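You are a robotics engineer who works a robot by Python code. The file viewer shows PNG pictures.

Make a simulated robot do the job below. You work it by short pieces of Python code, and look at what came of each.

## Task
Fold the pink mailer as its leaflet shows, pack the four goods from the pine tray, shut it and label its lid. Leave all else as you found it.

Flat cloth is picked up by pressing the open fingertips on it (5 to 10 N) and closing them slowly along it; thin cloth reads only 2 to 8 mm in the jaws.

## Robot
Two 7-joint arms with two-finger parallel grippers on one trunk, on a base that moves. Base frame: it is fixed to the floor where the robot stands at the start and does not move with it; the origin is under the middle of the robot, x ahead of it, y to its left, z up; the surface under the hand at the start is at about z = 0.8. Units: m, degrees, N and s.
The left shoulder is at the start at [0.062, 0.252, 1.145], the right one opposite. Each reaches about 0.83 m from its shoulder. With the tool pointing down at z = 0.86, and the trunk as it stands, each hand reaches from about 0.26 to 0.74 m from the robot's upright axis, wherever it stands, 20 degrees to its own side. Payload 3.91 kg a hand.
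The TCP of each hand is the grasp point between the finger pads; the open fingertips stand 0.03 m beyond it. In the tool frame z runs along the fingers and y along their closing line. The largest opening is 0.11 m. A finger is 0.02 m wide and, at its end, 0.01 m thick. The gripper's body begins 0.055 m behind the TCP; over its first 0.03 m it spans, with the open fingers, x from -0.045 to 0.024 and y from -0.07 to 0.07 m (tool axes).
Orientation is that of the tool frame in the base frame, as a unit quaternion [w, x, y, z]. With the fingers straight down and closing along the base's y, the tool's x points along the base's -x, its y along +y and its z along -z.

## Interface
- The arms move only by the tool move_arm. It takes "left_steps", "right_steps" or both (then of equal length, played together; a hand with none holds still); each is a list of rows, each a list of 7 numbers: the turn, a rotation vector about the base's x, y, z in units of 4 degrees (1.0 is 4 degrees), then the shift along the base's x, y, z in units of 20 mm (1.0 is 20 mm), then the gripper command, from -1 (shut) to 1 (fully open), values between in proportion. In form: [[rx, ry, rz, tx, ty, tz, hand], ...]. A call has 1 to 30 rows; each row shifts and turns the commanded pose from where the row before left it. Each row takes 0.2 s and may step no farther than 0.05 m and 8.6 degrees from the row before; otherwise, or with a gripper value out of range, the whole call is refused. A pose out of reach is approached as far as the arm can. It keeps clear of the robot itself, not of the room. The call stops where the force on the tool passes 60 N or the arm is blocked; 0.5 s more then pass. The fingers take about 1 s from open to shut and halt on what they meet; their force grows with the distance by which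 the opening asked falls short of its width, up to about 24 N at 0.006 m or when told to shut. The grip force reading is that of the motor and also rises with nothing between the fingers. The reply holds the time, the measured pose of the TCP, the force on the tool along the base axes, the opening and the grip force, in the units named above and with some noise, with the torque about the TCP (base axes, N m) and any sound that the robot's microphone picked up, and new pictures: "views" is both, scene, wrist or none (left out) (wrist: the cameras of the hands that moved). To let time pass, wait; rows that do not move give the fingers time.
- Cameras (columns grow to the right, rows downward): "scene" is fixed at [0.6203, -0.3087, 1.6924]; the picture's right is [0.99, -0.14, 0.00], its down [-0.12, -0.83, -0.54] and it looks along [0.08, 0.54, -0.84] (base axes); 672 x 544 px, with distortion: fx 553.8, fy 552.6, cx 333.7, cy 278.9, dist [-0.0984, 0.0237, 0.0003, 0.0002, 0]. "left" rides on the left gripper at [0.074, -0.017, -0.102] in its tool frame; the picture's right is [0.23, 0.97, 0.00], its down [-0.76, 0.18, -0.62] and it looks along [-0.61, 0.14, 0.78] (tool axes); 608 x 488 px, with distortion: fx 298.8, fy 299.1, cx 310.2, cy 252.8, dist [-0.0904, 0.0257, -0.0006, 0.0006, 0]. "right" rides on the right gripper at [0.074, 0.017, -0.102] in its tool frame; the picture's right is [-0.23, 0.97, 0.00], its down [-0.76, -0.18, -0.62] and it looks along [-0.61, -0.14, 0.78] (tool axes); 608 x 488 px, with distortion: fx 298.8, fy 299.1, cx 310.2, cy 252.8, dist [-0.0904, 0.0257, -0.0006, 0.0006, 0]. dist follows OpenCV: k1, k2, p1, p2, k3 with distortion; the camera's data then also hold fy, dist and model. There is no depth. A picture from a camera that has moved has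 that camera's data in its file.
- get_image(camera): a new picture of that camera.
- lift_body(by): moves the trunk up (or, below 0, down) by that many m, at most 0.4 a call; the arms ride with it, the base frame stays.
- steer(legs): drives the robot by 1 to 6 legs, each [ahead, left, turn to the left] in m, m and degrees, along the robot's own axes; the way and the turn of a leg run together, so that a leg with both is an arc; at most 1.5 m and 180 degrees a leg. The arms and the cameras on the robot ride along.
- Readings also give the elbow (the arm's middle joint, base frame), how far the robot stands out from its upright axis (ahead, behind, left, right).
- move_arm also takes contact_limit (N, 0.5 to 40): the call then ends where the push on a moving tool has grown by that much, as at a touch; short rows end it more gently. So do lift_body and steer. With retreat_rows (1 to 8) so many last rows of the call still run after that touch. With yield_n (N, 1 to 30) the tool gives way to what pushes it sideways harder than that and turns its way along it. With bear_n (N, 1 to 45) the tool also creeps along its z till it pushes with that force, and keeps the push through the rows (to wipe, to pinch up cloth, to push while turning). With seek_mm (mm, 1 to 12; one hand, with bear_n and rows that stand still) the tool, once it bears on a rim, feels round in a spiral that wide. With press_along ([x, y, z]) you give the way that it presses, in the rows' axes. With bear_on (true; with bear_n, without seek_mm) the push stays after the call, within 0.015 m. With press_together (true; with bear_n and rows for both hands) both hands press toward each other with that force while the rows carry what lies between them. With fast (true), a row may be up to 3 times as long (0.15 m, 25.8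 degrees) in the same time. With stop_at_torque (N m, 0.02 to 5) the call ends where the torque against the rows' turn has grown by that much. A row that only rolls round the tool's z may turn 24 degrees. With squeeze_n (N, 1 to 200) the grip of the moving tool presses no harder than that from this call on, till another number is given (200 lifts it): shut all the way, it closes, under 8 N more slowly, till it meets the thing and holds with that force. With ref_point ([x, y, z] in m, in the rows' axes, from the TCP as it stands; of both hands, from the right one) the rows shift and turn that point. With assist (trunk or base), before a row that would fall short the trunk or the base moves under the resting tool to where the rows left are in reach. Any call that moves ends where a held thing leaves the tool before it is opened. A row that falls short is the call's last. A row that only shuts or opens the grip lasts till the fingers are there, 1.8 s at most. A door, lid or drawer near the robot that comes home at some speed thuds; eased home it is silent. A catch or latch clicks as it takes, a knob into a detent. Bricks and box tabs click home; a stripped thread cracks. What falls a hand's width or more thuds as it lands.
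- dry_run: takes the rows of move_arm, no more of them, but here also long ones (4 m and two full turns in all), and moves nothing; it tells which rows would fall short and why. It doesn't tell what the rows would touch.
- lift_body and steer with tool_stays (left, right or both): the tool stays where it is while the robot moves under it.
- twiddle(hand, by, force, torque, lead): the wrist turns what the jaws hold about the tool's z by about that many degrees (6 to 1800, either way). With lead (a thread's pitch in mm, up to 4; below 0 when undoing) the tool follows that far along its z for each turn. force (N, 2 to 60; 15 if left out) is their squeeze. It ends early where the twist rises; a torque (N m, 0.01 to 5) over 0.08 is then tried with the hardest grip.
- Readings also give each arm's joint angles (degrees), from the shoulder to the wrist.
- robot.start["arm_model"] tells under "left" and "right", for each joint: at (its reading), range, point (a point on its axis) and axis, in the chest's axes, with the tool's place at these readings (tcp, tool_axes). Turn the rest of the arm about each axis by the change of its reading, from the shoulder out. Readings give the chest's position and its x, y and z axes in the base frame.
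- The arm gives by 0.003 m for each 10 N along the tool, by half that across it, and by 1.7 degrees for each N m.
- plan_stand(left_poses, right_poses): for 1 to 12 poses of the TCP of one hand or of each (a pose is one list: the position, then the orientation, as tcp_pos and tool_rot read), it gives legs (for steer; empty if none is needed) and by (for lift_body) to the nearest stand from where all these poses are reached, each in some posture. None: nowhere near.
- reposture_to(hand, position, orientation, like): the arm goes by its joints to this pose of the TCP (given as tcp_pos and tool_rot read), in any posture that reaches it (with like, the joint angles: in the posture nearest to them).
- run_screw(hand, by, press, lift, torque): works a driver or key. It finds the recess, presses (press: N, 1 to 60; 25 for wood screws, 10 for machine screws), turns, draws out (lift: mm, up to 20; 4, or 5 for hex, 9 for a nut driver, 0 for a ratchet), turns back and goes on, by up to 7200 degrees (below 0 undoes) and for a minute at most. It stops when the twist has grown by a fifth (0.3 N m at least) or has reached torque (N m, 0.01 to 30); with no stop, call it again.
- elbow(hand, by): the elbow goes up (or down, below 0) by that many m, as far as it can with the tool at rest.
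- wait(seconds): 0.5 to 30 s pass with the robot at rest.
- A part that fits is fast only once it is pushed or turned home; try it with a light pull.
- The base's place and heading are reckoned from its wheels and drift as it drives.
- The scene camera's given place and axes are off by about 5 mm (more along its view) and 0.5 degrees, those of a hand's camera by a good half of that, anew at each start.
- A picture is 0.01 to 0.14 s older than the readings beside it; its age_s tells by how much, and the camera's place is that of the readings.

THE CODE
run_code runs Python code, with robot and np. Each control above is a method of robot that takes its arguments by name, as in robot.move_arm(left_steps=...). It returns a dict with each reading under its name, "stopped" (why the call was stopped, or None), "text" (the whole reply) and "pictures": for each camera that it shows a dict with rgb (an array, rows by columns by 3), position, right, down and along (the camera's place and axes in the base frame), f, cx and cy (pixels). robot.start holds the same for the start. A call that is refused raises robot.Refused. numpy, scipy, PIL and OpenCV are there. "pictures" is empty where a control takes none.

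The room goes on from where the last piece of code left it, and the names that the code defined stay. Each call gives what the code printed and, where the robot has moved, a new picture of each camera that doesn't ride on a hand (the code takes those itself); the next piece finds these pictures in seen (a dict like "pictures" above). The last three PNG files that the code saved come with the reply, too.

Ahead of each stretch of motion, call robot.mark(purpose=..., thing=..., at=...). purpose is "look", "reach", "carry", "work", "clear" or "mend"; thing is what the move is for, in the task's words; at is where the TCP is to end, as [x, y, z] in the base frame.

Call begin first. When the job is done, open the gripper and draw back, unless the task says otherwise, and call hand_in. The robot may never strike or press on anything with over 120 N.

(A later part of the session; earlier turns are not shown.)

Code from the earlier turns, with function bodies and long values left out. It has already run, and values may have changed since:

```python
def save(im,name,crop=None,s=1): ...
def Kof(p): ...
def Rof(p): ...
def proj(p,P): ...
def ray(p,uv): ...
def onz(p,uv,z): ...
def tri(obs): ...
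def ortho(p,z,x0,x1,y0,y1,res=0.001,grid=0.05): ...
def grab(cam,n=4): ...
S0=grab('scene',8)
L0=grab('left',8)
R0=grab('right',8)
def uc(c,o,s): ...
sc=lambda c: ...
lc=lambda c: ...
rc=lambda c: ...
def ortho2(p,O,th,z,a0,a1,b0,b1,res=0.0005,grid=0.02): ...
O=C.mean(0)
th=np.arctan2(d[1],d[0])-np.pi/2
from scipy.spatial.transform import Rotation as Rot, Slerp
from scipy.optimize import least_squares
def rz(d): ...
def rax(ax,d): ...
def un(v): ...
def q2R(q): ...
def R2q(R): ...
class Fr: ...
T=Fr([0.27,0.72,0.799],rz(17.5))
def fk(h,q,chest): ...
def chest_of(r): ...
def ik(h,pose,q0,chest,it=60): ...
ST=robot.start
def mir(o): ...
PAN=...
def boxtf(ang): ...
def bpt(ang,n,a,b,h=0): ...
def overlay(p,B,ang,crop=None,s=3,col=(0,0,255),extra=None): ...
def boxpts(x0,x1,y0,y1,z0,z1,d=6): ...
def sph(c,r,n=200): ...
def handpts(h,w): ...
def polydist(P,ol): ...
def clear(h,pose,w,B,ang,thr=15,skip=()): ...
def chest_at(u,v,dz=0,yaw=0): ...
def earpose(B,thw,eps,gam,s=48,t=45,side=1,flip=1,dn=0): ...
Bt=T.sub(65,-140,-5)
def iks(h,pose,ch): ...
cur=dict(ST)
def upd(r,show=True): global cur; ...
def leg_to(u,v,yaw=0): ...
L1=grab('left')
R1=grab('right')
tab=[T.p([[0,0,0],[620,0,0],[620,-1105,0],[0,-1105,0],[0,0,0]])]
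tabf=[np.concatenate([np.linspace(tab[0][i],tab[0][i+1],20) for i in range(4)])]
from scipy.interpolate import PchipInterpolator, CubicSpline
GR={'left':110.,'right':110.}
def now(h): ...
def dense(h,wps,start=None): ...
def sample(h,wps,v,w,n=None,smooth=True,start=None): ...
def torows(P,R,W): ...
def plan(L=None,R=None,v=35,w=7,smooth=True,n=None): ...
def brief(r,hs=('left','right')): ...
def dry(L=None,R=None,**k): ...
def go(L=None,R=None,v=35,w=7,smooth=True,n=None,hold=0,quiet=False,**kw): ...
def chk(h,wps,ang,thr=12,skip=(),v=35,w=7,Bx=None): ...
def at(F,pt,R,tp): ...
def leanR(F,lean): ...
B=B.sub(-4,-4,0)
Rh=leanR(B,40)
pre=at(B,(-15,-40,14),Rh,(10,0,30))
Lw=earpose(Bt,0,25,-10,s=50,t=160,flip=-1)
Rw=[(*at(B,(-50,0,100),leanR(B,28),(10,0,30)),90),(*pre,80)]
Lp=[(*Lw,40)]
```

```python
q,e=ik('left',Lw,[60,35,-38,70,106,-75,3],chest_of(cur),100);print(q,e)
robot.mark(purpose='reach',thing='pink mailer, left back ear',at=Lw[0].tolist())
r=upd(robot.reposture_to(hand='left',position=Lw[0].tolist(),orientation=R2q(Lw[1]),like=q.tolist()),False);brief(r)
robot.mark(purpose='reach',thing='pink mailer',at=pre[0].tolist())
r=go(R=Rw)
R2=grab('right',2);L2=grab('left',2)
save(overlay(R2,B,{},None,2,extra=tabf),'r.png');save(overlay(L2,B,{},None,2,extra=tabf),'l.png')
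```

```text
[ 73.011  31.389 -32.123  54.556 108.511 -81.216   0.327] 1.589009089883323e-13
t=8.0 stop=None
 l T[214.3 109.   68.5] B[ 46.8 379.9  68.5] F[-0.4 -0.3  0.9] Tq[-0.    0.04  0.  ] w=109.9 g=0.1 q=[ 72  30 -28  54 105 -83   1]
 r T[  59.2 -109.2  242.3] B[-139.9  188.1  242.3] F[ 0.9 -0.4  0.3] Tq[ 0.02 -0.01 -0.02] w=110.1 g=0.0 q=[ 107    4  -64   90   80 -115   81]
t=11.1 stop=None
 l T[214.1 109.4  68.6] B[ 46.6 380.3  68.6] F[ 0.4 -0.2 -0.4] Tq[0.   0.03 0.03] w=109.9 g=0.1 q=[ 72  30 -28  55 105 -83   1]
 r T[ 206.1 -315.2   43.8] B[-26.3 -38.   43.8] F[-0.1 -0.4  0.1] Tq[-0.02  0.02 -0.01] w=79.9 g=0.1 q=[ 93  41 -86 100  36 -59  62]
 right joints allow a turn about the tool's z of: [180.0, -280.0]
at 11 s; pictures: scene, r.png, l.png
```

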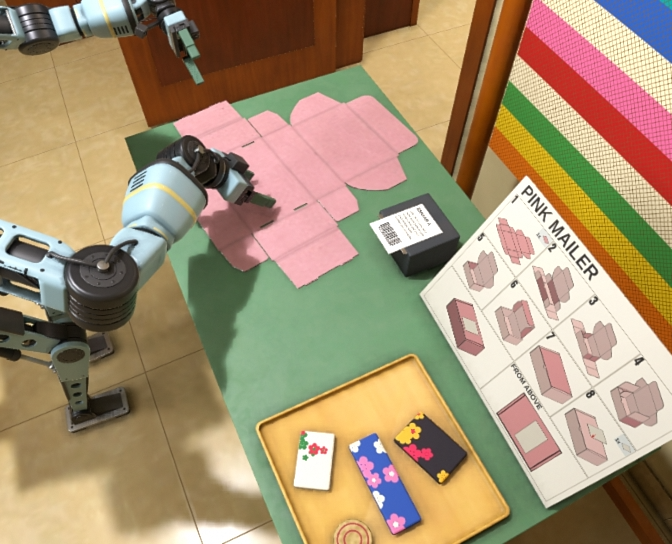

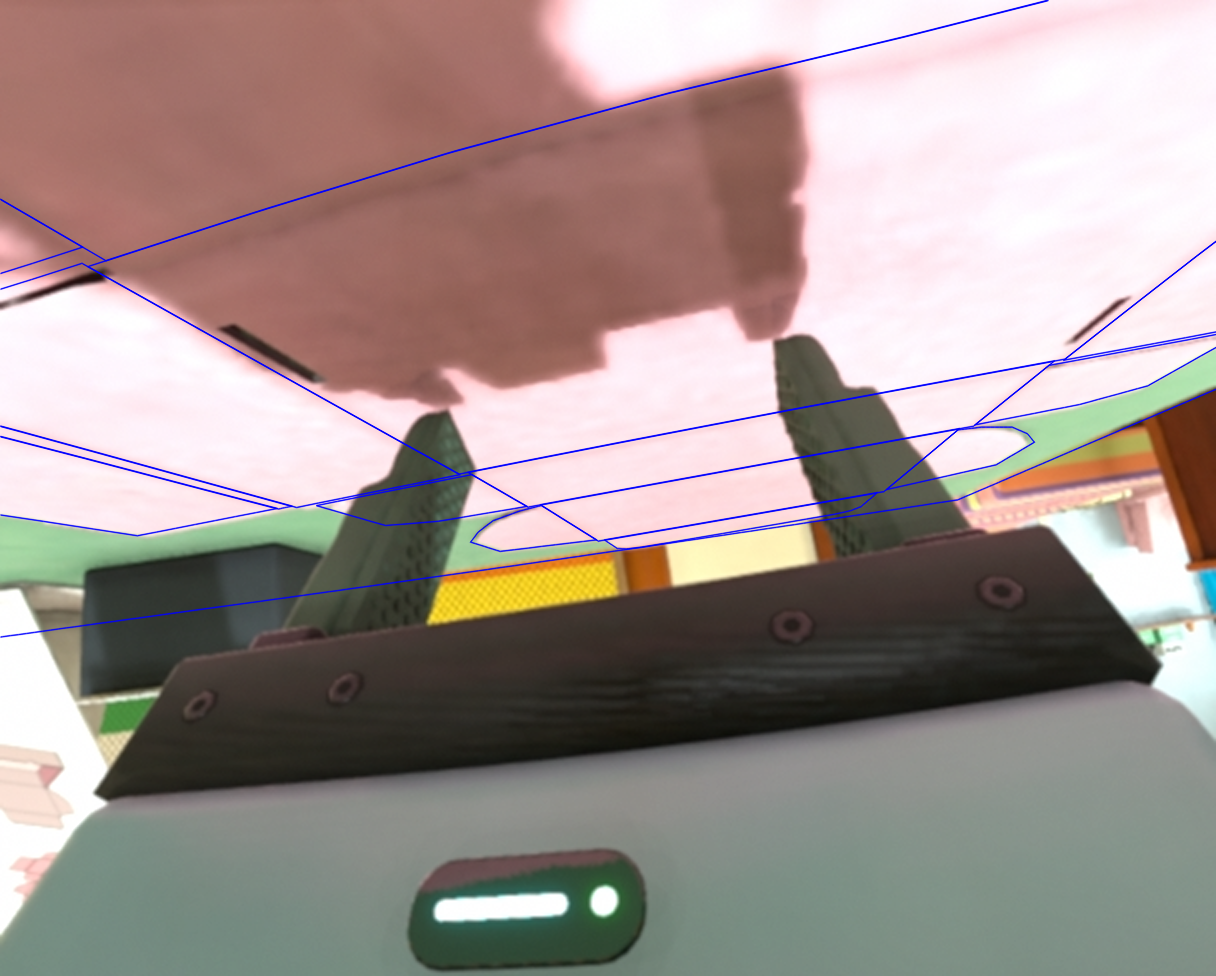

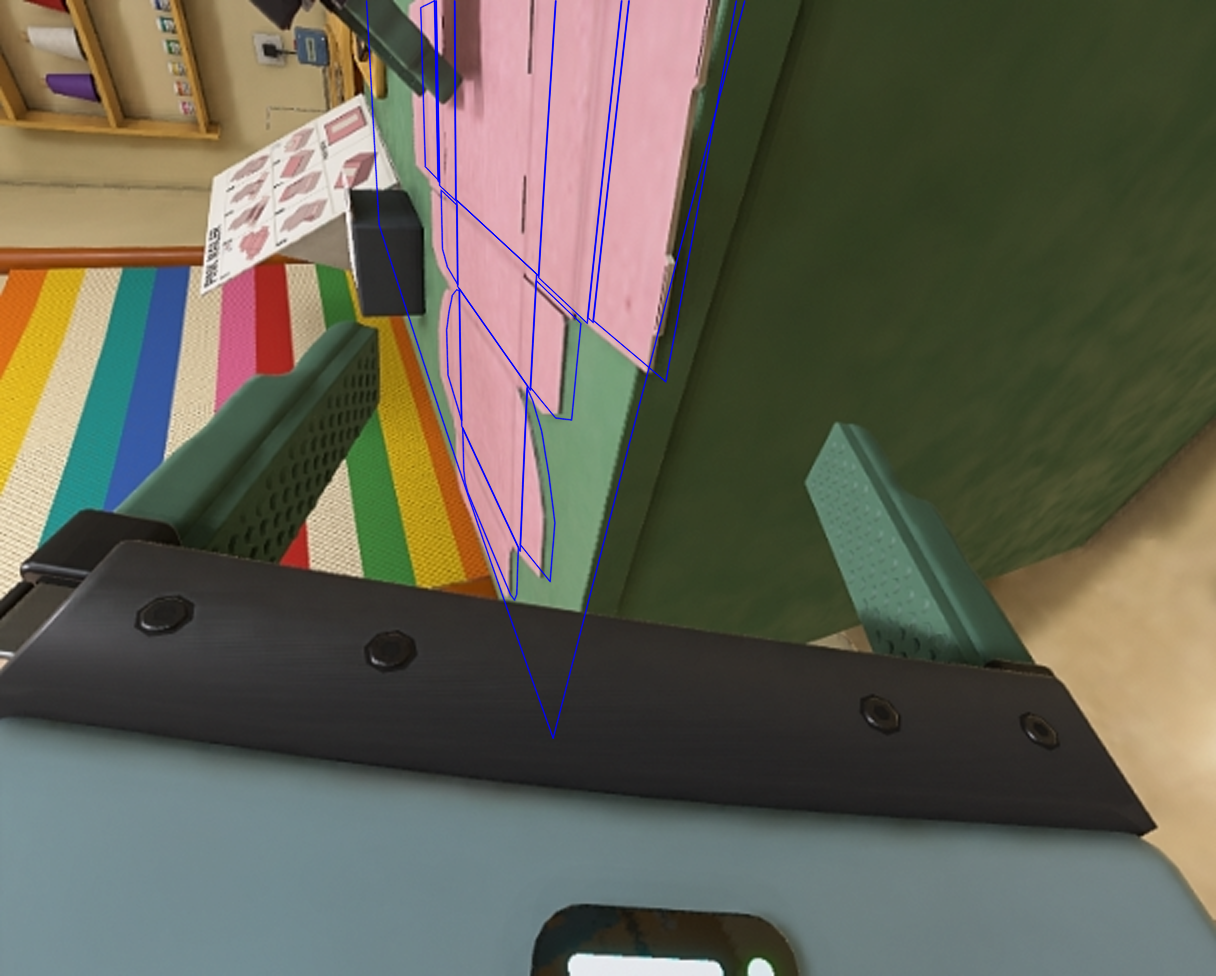

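```python
def tip(h,tp,F=None): P,R=now(h);return (F or B).inv(P+R@np.array(tp)/1000)
def shifted(h,d,F=None): P,R=now(h);return (P+(F or B).R@np.array(d)/1000,R)
r=go(R=[shifted('right',(0,0,-20))],v=4,contact_limit=3)
print(tip('right',(10,0,30)))
R3=grab('right',2);save(overlay(R3,B,{},None,2,extra=tabf),'r.png')
```

```text
t=12.8 stop=stopped in row 6 (right hand): the force on the tool changed by as much as was asked; the commanded pose now lies on the row's line, as far along as the tool got
 l T[214.  109.3  68.4] B[ 46.5 380.3  68.4] F[-0.2 -1.3  0.7] Tq[0.02 0.01 0.01] w=109.9 g=0.0 q=[ 72  30 -28  55 105 -83   1]
 r T[ 205.8 -315.6   33.7] B[-26.6 -38.4  33.7] F[-0.8  0.7  1.9] Tq[ 0.04 -0.02  0.05] w=80.1 g=0.0 q=[ 92  41 -86  98  35 -58  62]
 right joints allow a turn about the tool's z of: [180.0, -280.0]
 stopped in row 6 (right hand): the force on the tool changed by as much as was asked; the commanded pose now lies on the row's line, as far along as the tool got
[-15.081 -38.369   4.266]
at 13 s; pictures: scene, r.png
```

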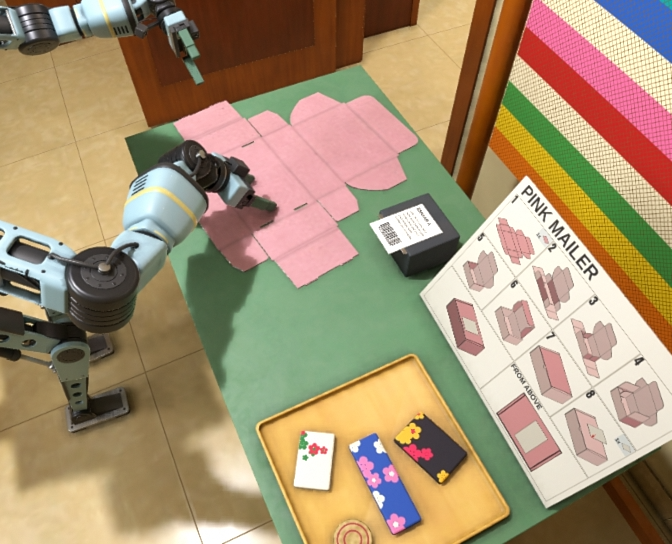

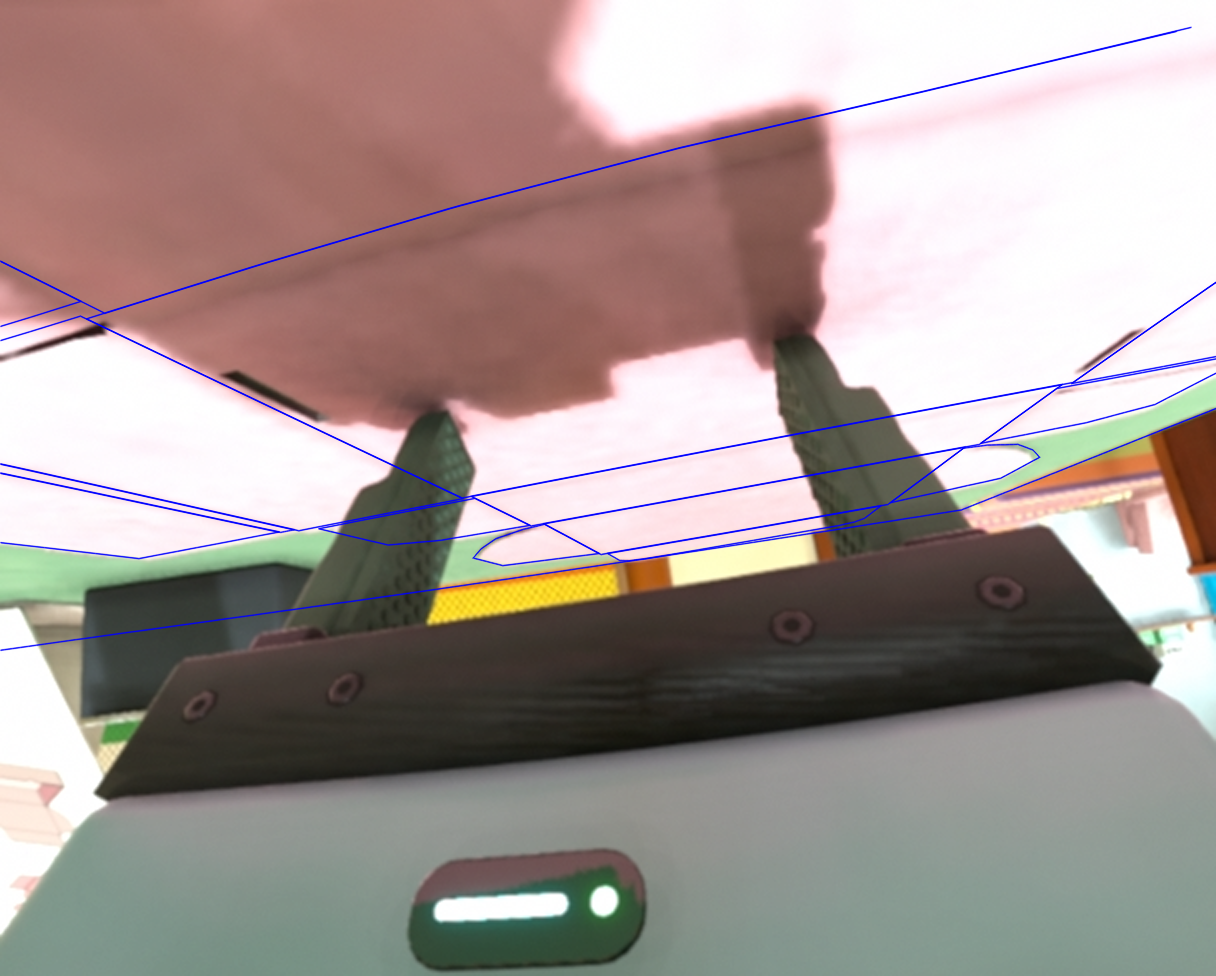

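```python
T=Fr([0.27,0.72,0.800],rz(17.5));B=Fr([B.o[0],B.o[1],0.800],B.R)
tab=[T.p([[0,0,0],[620,0,0],[620,-1105,0],[0,-1105,0],[0,0,0]])]
tabf=[np.concatenate([np.linspace(tab[0][i],tab[0][i+1],20) for i in range(4)])]
Bt=T.sub(66,-143,-5)
def carry(h,F0,F1,dz=0):
    P,R=now(h);return (F1.p(F0.inv(P))+[0,0,dz/1000],F1.R@F0.R.T@R)
tg=carry('right',B,Bt)
dry(R=[tg],v=20)
robot.mark(purpose='carry',thing='pink mailer',at=tg[0].tolist())
r=go(R=[shifted('right',(0,0,-1.2))],n=1,hold=2,bear_n=8,press_along=[0,0,-1],bear_on=True)
tg=carry('right',B,Bt)
r=go(R=[tg],v=20,bear_n=8,press_along=[0,0,-1],bear_on=True)
B=Bt
S2=grab('scene');R3=grab('right',2);L3=grab('left',2)
save(overlay(S2,B,{},(40,30,400,300),3,extra=tabf),'s.png');save(overlay(R3,B,{},None,2,extra=tabf),'r.png');save(overlay(L3,B,{},None,2,extra=tabf),'l.png')
```

```text
14 rows: every row is in reach
t=13.6 stop=None
 l T[213.  108.9  67.9] B[ 45.5 380.   67.9] F[ 0.3 -0.8 -0.4] Tq[ 0.   -0.04  0.02] w=109.9 g=0.1 q=[ 72  30 -28  55 105 -83   1]
 r T[ 205.8 -315.6   32.4] B[-26.6 -38.4  32.4] F[-2.2 -0.7  9.8] Tq[ 0.06 -0.03  0.05] w=79.9 g=0.0 q=[ 91  41 -85  98  34 -58  62]
 right joints allow a turn about the tool's z of: [180.0, -280.0]
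t=16.8 stop=None
 l T[213.5 108.7  68. ] B[ 45.9 379.8  68. ] F[ 0.2  0.4 -0.4] Tq[ 0.   -0.01  0.03] w=109.9 g=0.1 q=[ 72  30 -28  55 105 -83   1]
 r T[  37.2 -179.2   30.7] B[-172.3  122.2   30.7] F[ 1.7 -1.7  7.1] Tq[-0.14 -0.12 -0.09] w=79.9 g=0.1 q=[  79   21  -87  119   14 -102   92]
 right joints allow a turn about the tool's z of: [140.0, -250.0]
at 17 s; pictures: scene, s.png, r.png, l.png
```

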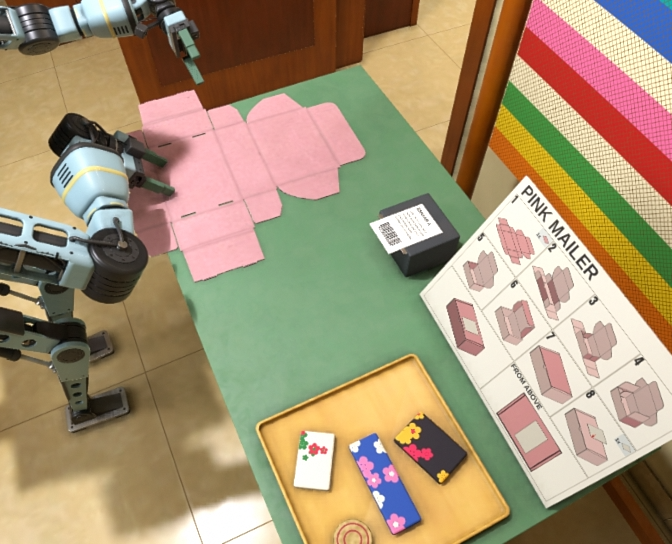

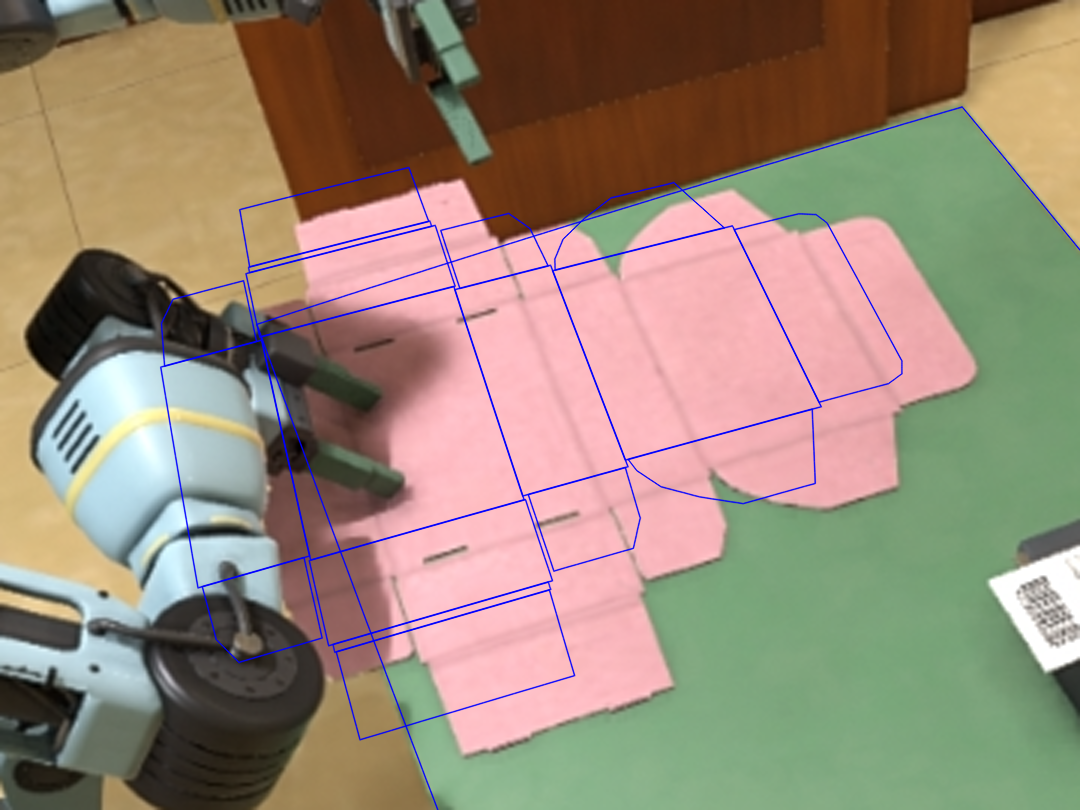

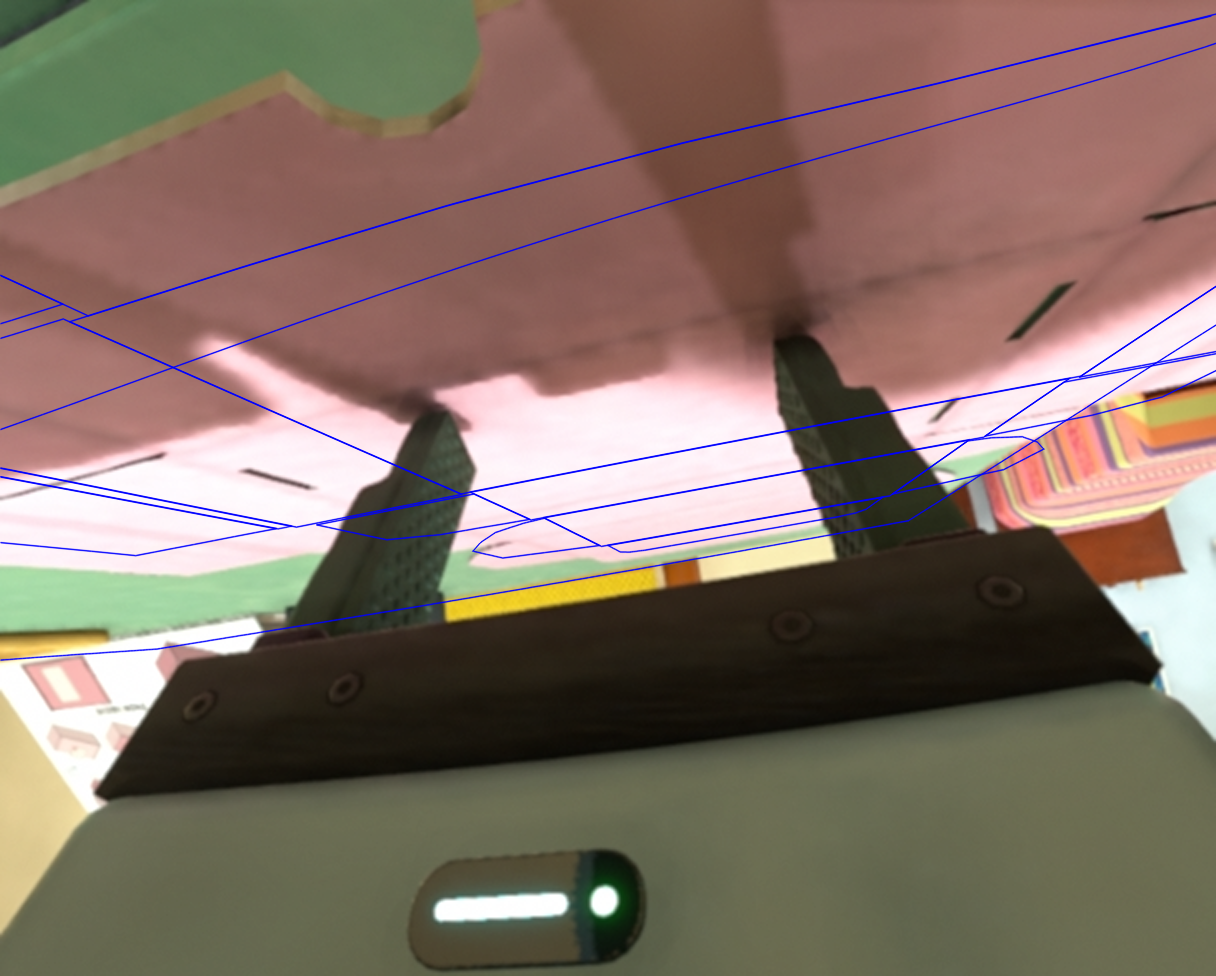

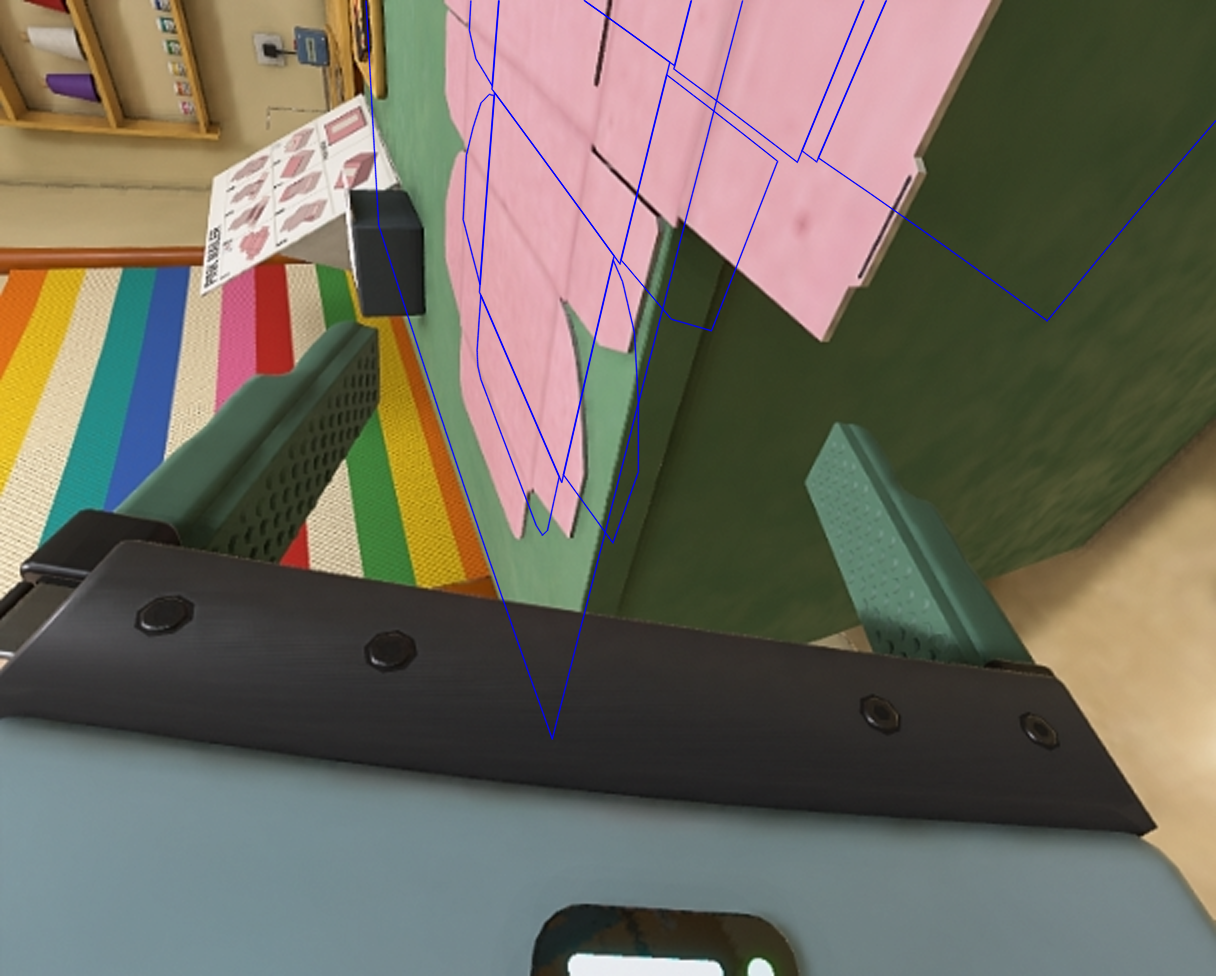

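```python
MOUNT={'left':(np.array([0.074,-0.017,-0.102]),),'right':(np.array([0.074,0.017,-0.102]),)}
def corr(p,c,cam):
    # c: 3 shift (mm, camera axes), 3 turn (deg, camera axes)
    q=dict(p);R=Rof(p).T;q['position']=p['position']+R@c[:3]/1000
    R=R@Rot.from_rotvec(np.radians(c[3:])).as_matrix();q['right'],q['down'],q['along']=R.T;return q
PT={'iF':(-72,282),'iB':(72,282),'eF1':(-138,191),'eF2':(-150,166),'eB1':(138,191),'eB0':(81,191),'eF0':(-81,191),'sF0':(-56,113),'sF1':(-25,113),'sB0':(25,113),'sB1':(56,113),'cF':(-79,117),'cB':(79,117),'n':(-156,10),'d':(276,179)}
keys=list(PT)
B0f=Fr([O[0],O[1],0.8],rz(np.degrees(th)))
def fo(p,d): return {k:proj(p,B0f.p(180-v[1]/2,320-v[0]/2,0))[0] for k,v in d.items()}
def f2(d,o=(0,0),s=2): return {k:uc(v,o,s) for k,v in d.items()}
OB=[('right',R1,0,fo(R1,dict(LiF=(95,513),LiB=(96,228),RiF=(1203,513),LeF0=(275,531),LeF1=(275,643),LeF2=(325,666),ReF1=(1026,642),ReF2=(976,666),LeB1=(274,100),LsB1=(426,257),LsB0=(426,320),LsF1=(426,419),LsF0=(426,482),RsF0=(874,482),LcF=(418,526),LcB=(418,212),RcF=(883,526),Ln=(631,677),Rn=(671,677),T0=(47,741)))),
('scene',S0,0,fo(S0,dict(LiF=(73,503),LiB=(73,214),RiF=(1202,505),RiB=(1201,220),LeF1=(258,632),LeF2=(306,659),ReF1=(1020,636),ReF2=(972,662),LeB1=(257,85),ReB1=(1020,88),LsB1=(411,246),LsB0=(411,309),LsF1=(411,411),LsF0=(411,474),RsB1=(866,247),RsB0=(866,312),RsF1=(866,412),RsF0=(866,474),LcF=(405,518),LcB=(405,202),RcF=(877,520),RcB=(877,203),Ln=(619,672),Rn=(660,672),T0=(29,736)))),
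('left',L2,0,f2(dict(LiB=(648,371),LeB0=(566,318),LeB1=(560,413),LcB=(525,274),LsB0=(525,175),LsB1=(523,233),LsF1=(529,73),Ld=(543,577)))),
('left',L3,1,f2(dict(LiB=(824,338),LcB=(594,147),LeB0=(661,218),LeB1=(630,350),LsB1=(598,85),Ld=(571,537)))),
('left',L1,0,f2(dict(T0=(93,381)))),
('right',R2,0,f2(dict(RcF=(108,272),RsF0=(228,326),RsF1=(318,380),LsF0=(1127,298),LsF1=(1071,342)))),
('right',R3,1,f2(dict(Rn=(285,88),RcF=(163,455),RsF0=(247,470),RsF1=(313,487),LsF0=(1068,283),LsF1=(1012,338),LsB0=(955,399),LsB1=(934,420),LcF=(1145,217)))),
('scene',S2,1,f2(dict(LiF=(296,226),LiB=(463,180),RiF=(463,754),RiB=(673,686),LsF0=(356,350),LsF1=(394,340),LsB0=(458,321),LsB1=(495,311),RsF0=(424,560),RsF1=(467,548),RsB0=(538,524),RsB1=(579,513),RcF=(394,578),RcB=(611,509),LcB=(521,297),ReB0=(646,578),ReB1=(724,556),Ld=(734,190),Rd=(898,487)),(40,30),3))]
camT={'left':dict(position=np.array([0.074,-0.017,-0.102])),'right':dict(position=np.array([0.074,0.017,-0.102]))}
for h,p in (('left',L0),('right',R0)):
    Rt=q2R(ST[h+'_tool_rot']);camT[h]={**p,'position':Rt.T@(p['position']-ST[h+'_tcp_pos']),**{k:Rt.T@p[k] for k in ('right','down','along')}};print(camT[h]['position'])
FT={'left':[((10,-55,30),(377,327)),((-10,-55,30),(378,405)),((10,55,30),(837,424)),((-10,55,30),(807,483))],'right':[((10,55,30),(838,329)),((-10,55,30),(840,402)),((10,-55,30),(400,424)),((-10,-55,30),(425,482))]}
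def unpack(x): return {'scene':x[:6],'left':x[6:12],'right':x[12:18]},[T.sub(*x[18:21]),T.sub(*x[21:24])],x[24],x[25],x[26:28],x[28:].reshape(-1,2)
def res(x):
    c,Bs,zt,k,t0,dp=unpack(x);out=[]
    for cam,p,i,d in OB:
        q=corr(p,c[cam],cam)
        for n,uv in d.items():
            if n=='T0': P=T.p(t0[0],t0[1],zt-2.5)
            else:
                j=keys.index(n[1:]);a,b=np.array(PT[n[1:]])*k+dp[j];P=Bs[i].p(a,b*(1 if n[0]=='L' else -1),zt)
            dist=np.linalg.norm(P-q['position']);sg=np.hypot(0.6,0.0006*q['f']/dist)
            out+=list((proj(q,P)[0]-uv)/sg)
    for h in FT:
        q=corr(camT[h],c[h],h)
        for P,uv in FT[h]: out+=list((proj(q,np.array(P)/1000)[0]-uc(uv,(0,0),2))/2.5)
    out+=list(c['scene']/[8,8,12,.7,.7,.7])+list(c['left']/[2.5,2.5,3,.3,.3,.3])+list(c['right']/[2.5,2.5,3,.3,.3,.3])+list(dp.ravel()/1.0)+[(zt-2.8)/0.7]
    return np.array(out)
x0=np.r_[np.zeros(18),226,-273,8.8,118,-185,-5,3,1,0,0,np.zeros(2*len(keys))]
s=least_squares(res,x0,loss='soft_l1');c,Bs,zt,k,t0,dp=unpack(s.x)
print(c,s.x[18:28],np.sqrt(np.mean(res(s.x)**2)))
for j,n in enumerate(keys): print(n,(np.array(PT[n])*k+dp[j]).round(1),end='; ')
for h in FT:
    q=corr(camT[h],c[h],h);print([(proj(q,np.array(P)/1000)[0]-uc(uv,(0,0),2)).round(1) for P,uv in FT[h]])
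CC=c
```

```text
[ 0.075 -0.017 -0.103]
[ 0.074  0.017 -0.104]
{'scene': array([  8.223,   7.065, -44.145,  -0.274,  -0.102,  -0.116]), 'left': array([ 7.569,  3.978, -6.473, -0.294, -0.622,  0.403]), 'right': array([  0.267,   1.137, -19.011,  -0.187,   0.039,  -0.055])} [ 225.63  -279.366    8.819  104.976 -187.569   -2.674    3.091    1.024  -13.063    2.865] 10.362698351154018
iF [-73.8 288.3]; iB [ 73.  288.3]; eF1 [-141.4  195.1]; eF2 [-153.9  169.5]; eB1 [140.6 195.5]; eB0 [ 83.2 194.8]; eF0 [-83.5 195.3]; sF0 [-56.9 115.5]; sF1 [-25.2 115.6]; sB0 [ 25.9 116.5]; sB1 [ 58.3 117. ]; cF [-81.7 121.5]; cB [ 81.7 121.2]; n [-159.7   10.4]; d [282.8 182.5]; [array([ 5.6, -1.4]), array([ 5.6, -5.4]), array([-15.8,  -7.8]), array([-14.5,  -7.7])]
[array([-13.2,   7.6]), array([-12.9,   3.2]), array([14.4,  0.2]), array([15.1, -1.8])]
at 17 s; pictures: none, as the robot has not moved
```

```python
def report(x):
    c,Bs,zt,k,t0,dp=unpack(x)
    for cam,p,i,d in OB:
        q=corr(p,c[cam],cam);o=[]
        for n,uv in d.items():
            if n=='T0': P=T.p(t0[0],t0[1],zt-2.5)
            else:
                j=keys.index(n[1:]);a,b=np.array(PT[n[1:]])*k+dp[j];P=Bs[i].p(a,b*(1 if n[0]=='L' else -1),zt)
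            e=proj(q,P)[0]-uv;o.append('%s(%.1f,%.1f)'%(n,*e))
        print(cam,i,*o)
    for h in FT:
        q=corr(camT[h],c[h],h);print([(proj(q,np.array(P)/1000)[0]-uc(uv,(0,0),2)).round(1) for P,uv in FT[h]])
x1=x0.copy();x1[21:24]=[118,-185,-3]
report(x1)
```

```text
right 0 LiF(6.0,-0.8) LiB(5.5,0.8) RiF(-2.6,2.0) LeF0(4.3,-0.4) LeF1(4.2,-1.8) LeF2(3.7,-2.3) ReF1(-2.6,0.8) ReF2(-2.7,0.8) LeB1(3.7,2.1) LsB1(1.7,1.0) LsB0(1.9,1.1) LsF1(1.8,0.8) LsF0(1.9,1.0) RsF0(-0.2,1.5) LcF(1.6,0.2) LcB(1.8,1.2) RcF(-0.5,0.9) Ln(-0.4,-1.0) Rn(-0.5,-0.9) T0(6.0,3.7)
scene 0 LiF(-1.2,0.9) LiB(-1.1,0.9) RiF(-0.5,1.7) RiB(0.6,1.3) LeF1(-2.2,1.0) LeF2(-1.4,1.1) ReF1(-1.0,1.7) ReF2(-0.9,1.1) LeB1(-0.6,0.5) ReB1(0.4,0.9) LsB1(-1.1,1.1) LsB0(-0.9,1.1) LsF1(-0.6,1.0) LsF0(-0.5,0.9) RsB1(-1.1,1.1) RsB0(-0.5,0.8) RsF1(-0.6,0.8) RsF0(-0.7,0.9) LcF(-1.2,0.9) LcB(-0.9,0.7) RcF(-1.1,0.4) RcB(-1.0,0.4) Ln(-1.3,1.1) Rn(-1.4,1.0) T0(1.5,0.5)
left 0 LiB(5.8,5.5) LeB0(4.8,2.6) LeB1(3.3,3.6) LcB(3.6,1.7) LsB0(5.1,2.5) LsB1(4.6,1.8) LsF1(6.0,2.5) Ld(1.5,2.7)
left 1 LiB(0.6,25.4) LcB(2.9,13.4) LeB0(4.9,19.5) LeB1(2.7,16.0) LsB1(4.4,14.7) Ld(2.2,9.2)
left 0 T0(-9.5,12.8)
right 0 RcF(-9.1,-1.6) RsF0(-5.7,0.0) RsF1(-1.9,1.6) LsF0(231.0,-162.8) LsF1(119.2,-86.9)
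right 1 Rn(26.4,0.6) RcF(10.2,1.9) RsF0(6.6,1.9) RsF1(7.4,2.7) LsF0(5.2,4.7) LsF1(5.2,4.0) LsB0(4.3,1.7) LsB1(2.1,3.3) LcF(6.9,6.9)
scene 1 LiF(1.3,-1.1) LiB(2.1,-1.1) RiF(2.5,0.7) RiB(3.6,-0.3) LsF0(1.9,-0.3) LsF1(2.3,-0.8) LsB0(1.9,-0.5) LsB1(2.5,-0.8) RsF0(2.4,-0.3) RsF1(2.4,-0.8) RsB0(1.7,0.1) RsB1(2.1,-0.6) RcF(2.1,-1.5) RcB(2.4,-1.2) LcB(2.8,0.1) ReB0(2.5,0.8) ReB1(2.6,-0.2) Ld(1.9,-1.1) Rd(3.8,-0.5)
[array([12.9,  3. ]), array([11.9,  0.4]), array([-1. ,  0.4]), array([-1.6,  0.9])]
[array([0.1, 0.3]), array([-0.3,  0.4]), array([ 3.5, -1.3]), array([ 6.4, -0.2])]
at 17 s; pictures: none, as the robot has not moved
```

```python
d=OB[5][3];d['LsB0']=d.pop('LsF0');d['LsB1']=d.pop('LsF1');OB[4]=('left',L1,0,{})
s=least_squares(res,x1,loss='soft_l1');c,Bs,zt,k,t0,dp=unpack(s.x)
print(c,s.x[18:28],np.sqrt(np.mean(res(s.x)**2)))
for j,n in enumerate(keys): print(n,(np.array(PT[n])*k+dp[j]).round(1),end='; ')
print();report(s.x)
CC=c
```

```text
{'scene': array([-0.316, -4.842, 12.369, -0.156, -0.057, -0.296]), 'left': array([ 2.154, -0.392,  7.058,  0.   ,  0.018,  0.517]), 'right': array([ 0.484, -0.706, -0.338, -0.451,  0.154, -0.057])} [ 227.113 -272.941    8.963  112.383 -187.296   -2.602    2.71     0.981   -2.25    -4.615] 0.5849692967636775
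iF [-70.8 276.4]; iB [ 70.7 276.5]; eF1 [-135.5  187.1]; eF2 [-147.5  162.5]; eB1 [135.1 187.2]; eB0 [ 79.9 186.4]; eF0 [-80.  187.1]; sF0 [-55.2 111.3]; sF1 [-24.8 111.5]; sB0 [ 25.1 110.9]; sB1 [ 55.7 111.5]; cF [-77.8 115.5]; cB [ 78.1 116.1]; n [-152.9   10.2]; d [270.6 174.9]; 
right 0 LiF(0.1,0.5) LiB(0.2,-0.4) RiF(-0.0,0.3) LeF0(0.3,0.3) LeF1(0.4,0.6) LeF2(0.4,-0.0) ReF1(-0.1,0.1) ReF2(-0.3,0.3) LeB1(-0.1,-0.3) LsB1(-0.2,-0.5) LsB0(-0.4,0.1) LsF1(-0.2,-0.2) LsF0(-0.0,0.5) RsF0(0.4,0.2) LcF(-0.2,0.1) LcB(0.2,-0.7) RcF(0.2,-0.1) Ln(0.2,0.1) Rn(-0.1,0.2) T0(0.1,-0.1)
scene 0 LiF(0.3,0.4) LiB(0.1,0.5) RiF(-0.4,0.1) RiB(0.3,0.1) LeF1(-0.6,0.2) LeF2(0.1,0.3) ReF1(-0.3,0.1) ReF2(-0.1,-0.5) LeB1(0.2,0.2) ReB1(0.1,0.2) LsB1(0.0,0.3) LsB0(0.3,0.4) LsF1(0.3,0.2) LsF0(0.5,0.1) RsB1(-0.2,0.3) RsB0(0.2,-0.2) RsF1(0.1,0.1) RsF0(0.1,-0.1) LcF(-0.1,-0.1) LcB(-0.1,-0.2) RcF(-0.2,-0.5) RcB(-0.1,-0.1) Ln(0.1,-0.2) Rn(0.1,-0.1) T0(0.4,0.3)
left 0 LiB(0.3,-0.1) LeB0(-0.1,-0.8) LeB1(-0.3,-0.0) LcB(-0.2,-0.1) LsB0(0.3,0.5) LsB1(0.4,0.1) LsF1(0.6,-0.4) Ld(-0.8,-0.1)
left 1 LiB(-0.4,-0.4) LcB(-0.9,-0.5) LeB0(0.6,0.9) LeB1(-0.1,1.2) LsB1(-0.1,-0.3) Ld(0.4,0.8)
left 0
right 0 RcF(-1.1,0.5) RsF0(-0.5,0.3) RsF1(0.8,0.6) LsB0(0.6,-0.1) LsB1(0.9,0.5)
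right 1 Rn(0.5,-2.5) RcF(0.6,-0.6) RsF0(-1.6,-0.8) RsF1(0.1,0.0) LsF0(-1.2,-0.0) LsF1(0.1,-0.1) LsB0(-0.8,-1.3) LsB1(-1.7,0.4) LcF(0.4,1.1)
scene 1 LiF(-0.8,-0.4) LiB(-0.3,-0.4) RiF(0.1,0.5) RiB(0.7,-0.4) LsF0(-0.3,0.1) LsF1(-0.0,-0.3) LsB0(-0.2,0.1) LsB1(0.3,-0.4) RsF0(0.1,0.2) RsF1(0.1,-0.2) RsB0(-0.5,0.4) RsB1(-0.0,-0.1) RcF(-0.1,-1.0) RcB(0.2,-0.4) LcB(0.4,0.3) ReB0(-0.2,0.6) ReB1(-0.5,0.0) Ld(-0.9,-0.3) Rd(0.2,-0.3)
[array([1.6, 0.5]), array([ 1.8, -0. ]), array([-0.7, -1.8]), array([-1.7,  0.3])]
[array([-1.7, -0.4]), array([-2.2, -0.4]), array([ 1.9, -2.4]), array([ 4.9, -1.3])]
at 17 s; pictures: none, as the robot has not moved
```

```python
KS=0.981
PAN={n:(par,None if hp is None else tuple(np.array(hp)*KS),ax,[tuple(np.array(x)*KS) for x in o]) for n,(par,hp,ax,o) in PAN.items()}
def boxtf(ang):
    tf={}
    for n,(par,hp,ax,o) in PAN.items():
        if par is None: tf[n]=(np.eye(3),np.array([0,0,1.5]));continue
        R,t=tf[par];Ri=rax(ax,ang.get(n,0));p=np.array([*hp,0.])
        tf[n]=(R@Ri,R@(p-Ri@p)+t)
    return tf
B=Bs[1];T=T.sub(-2.25,-4.6,0)
tab=[T.p([[0,0,0],[610,0,0],[610,-1085,0],[0,-1085,0],[0,0,0]])]
tabf=[np.concatenate([np.linspace(tab[0][i],tab[0][i+1],20) for i in range(4)])]
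_grab=grab
def cg(cam,n=2): return corr(_grab(cam,n),CC[cam],cam)
def yawof(F): return np.degrees(np.arctan2(F.R[1,0],F.R[0,0]))-17.5
print(T.inv(B.o),yawof(B),tip('right',(10,0,30)))
Rh=leanR(B,40)
p1=shifted('right',(8,-4,7));p2=at(B,(-8,-35,10),Rh,(10,0,30));p3=at(B,(0,-40,4),Rh,(10,0,30))
robot.mark(purpose='mend',thing='pink mailer',at=p3[0].tolist())
r=go(R=[p1,p2,p3],v=20)
r=go(R=[shifted('right',(0,0,-3))],n=1,hold=3,bear_n=14,press_along=[0,0,-1],bear_on=True)
Bt=T.sub(66,-140,-5)
tg=carry('right',B,Bt)
robot.mark(purpose='carry',thing='pink mailer',at=tg[0].tolist())
r=go(R=[tg],v=7,bear_n=14,press_along=[0,0,-1],bear_on=True)
B=Bt
def look(ang,cams=('scene','right','left'),crop=(40,20,380,300),s=3.5,ov=True):
    global IM
    IM={}
    for cam in cams:
        IM[cam]=p=cg(cam)
        save(overlay(p,B if ov else None,ang,crop if cam=='scene' else None,s if cam=='scene' else 2,extra=tabf if ov else None),cam+'.png')
look({})
```

```text
[ 114.633 -182.696    0.   ] -2.601938768904713 [-63.341   4.103   1.487]
t=18.2 stop=None
 l T[215.8 113.5  68. ] B[ 87.6 300.5  68. ] F[ 0.2 -0.3  0.3] Tq[0.   0.   0.01] w=109.9 g=0.0 q=[ 72  30 -28  55 105 -83   1]
 r T[  98.9 -221.6   33.9] B[-14.  -39.6  33.9] F[0.3 0.6 0.9] Tq[-0.04 -0.03 -0.01] w=80.0 g=0.0 q=[ 82  30 -83 115  20 -88  84]
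 right joints allow a turn about the tool's z of: [150.0, -310.0]
t=19.2 stop=None
 l T[215.1 113.2  68. ] B[ 86.9 300.2  68. ] F[ 1.1 -0.3 -0.9] Tq[-0.   -0.04  0.01] w=109.9 g=0.0 q=[ 72  30 -28  54 105 -83   1]
 r T[  98.7 -221.7   33.6] B[-14.2 -39.7  33.6] F[-1.4 -1.8 14.2] Tq[ 0.02 -0.11  0.  ] w=80.0 g=0.0 q=[ 82  30 -83 115  20 -88  84]
 right joints allow a turn about the tool's z of: [150.0, -310.0]
t=22.0 stop=None
 l T[215.6 113.2  68.1] B[ 87.4 300.2  68.1] F[ 0.4 -0.3 -0.6] Tq[-0.01  0.01  0.  ] w=109.9 g=0.0 q=[ 72  30 -28  55 105 -83   1]
 r T[  52.7 -181.3   32.9] B[-61.9  -1.4  32.9] F[ 3.6 -4.1 13.3] Tq[-0.06 -0.25  0.06] w=79.9 g=0.1 q=[  79   22  -84  118   14 -100   90]
 right joints allow a turn about the tool's z of: [140.0, -320.0]
at 22 s; pictures: scene, scene.png, right.png, left.png
```

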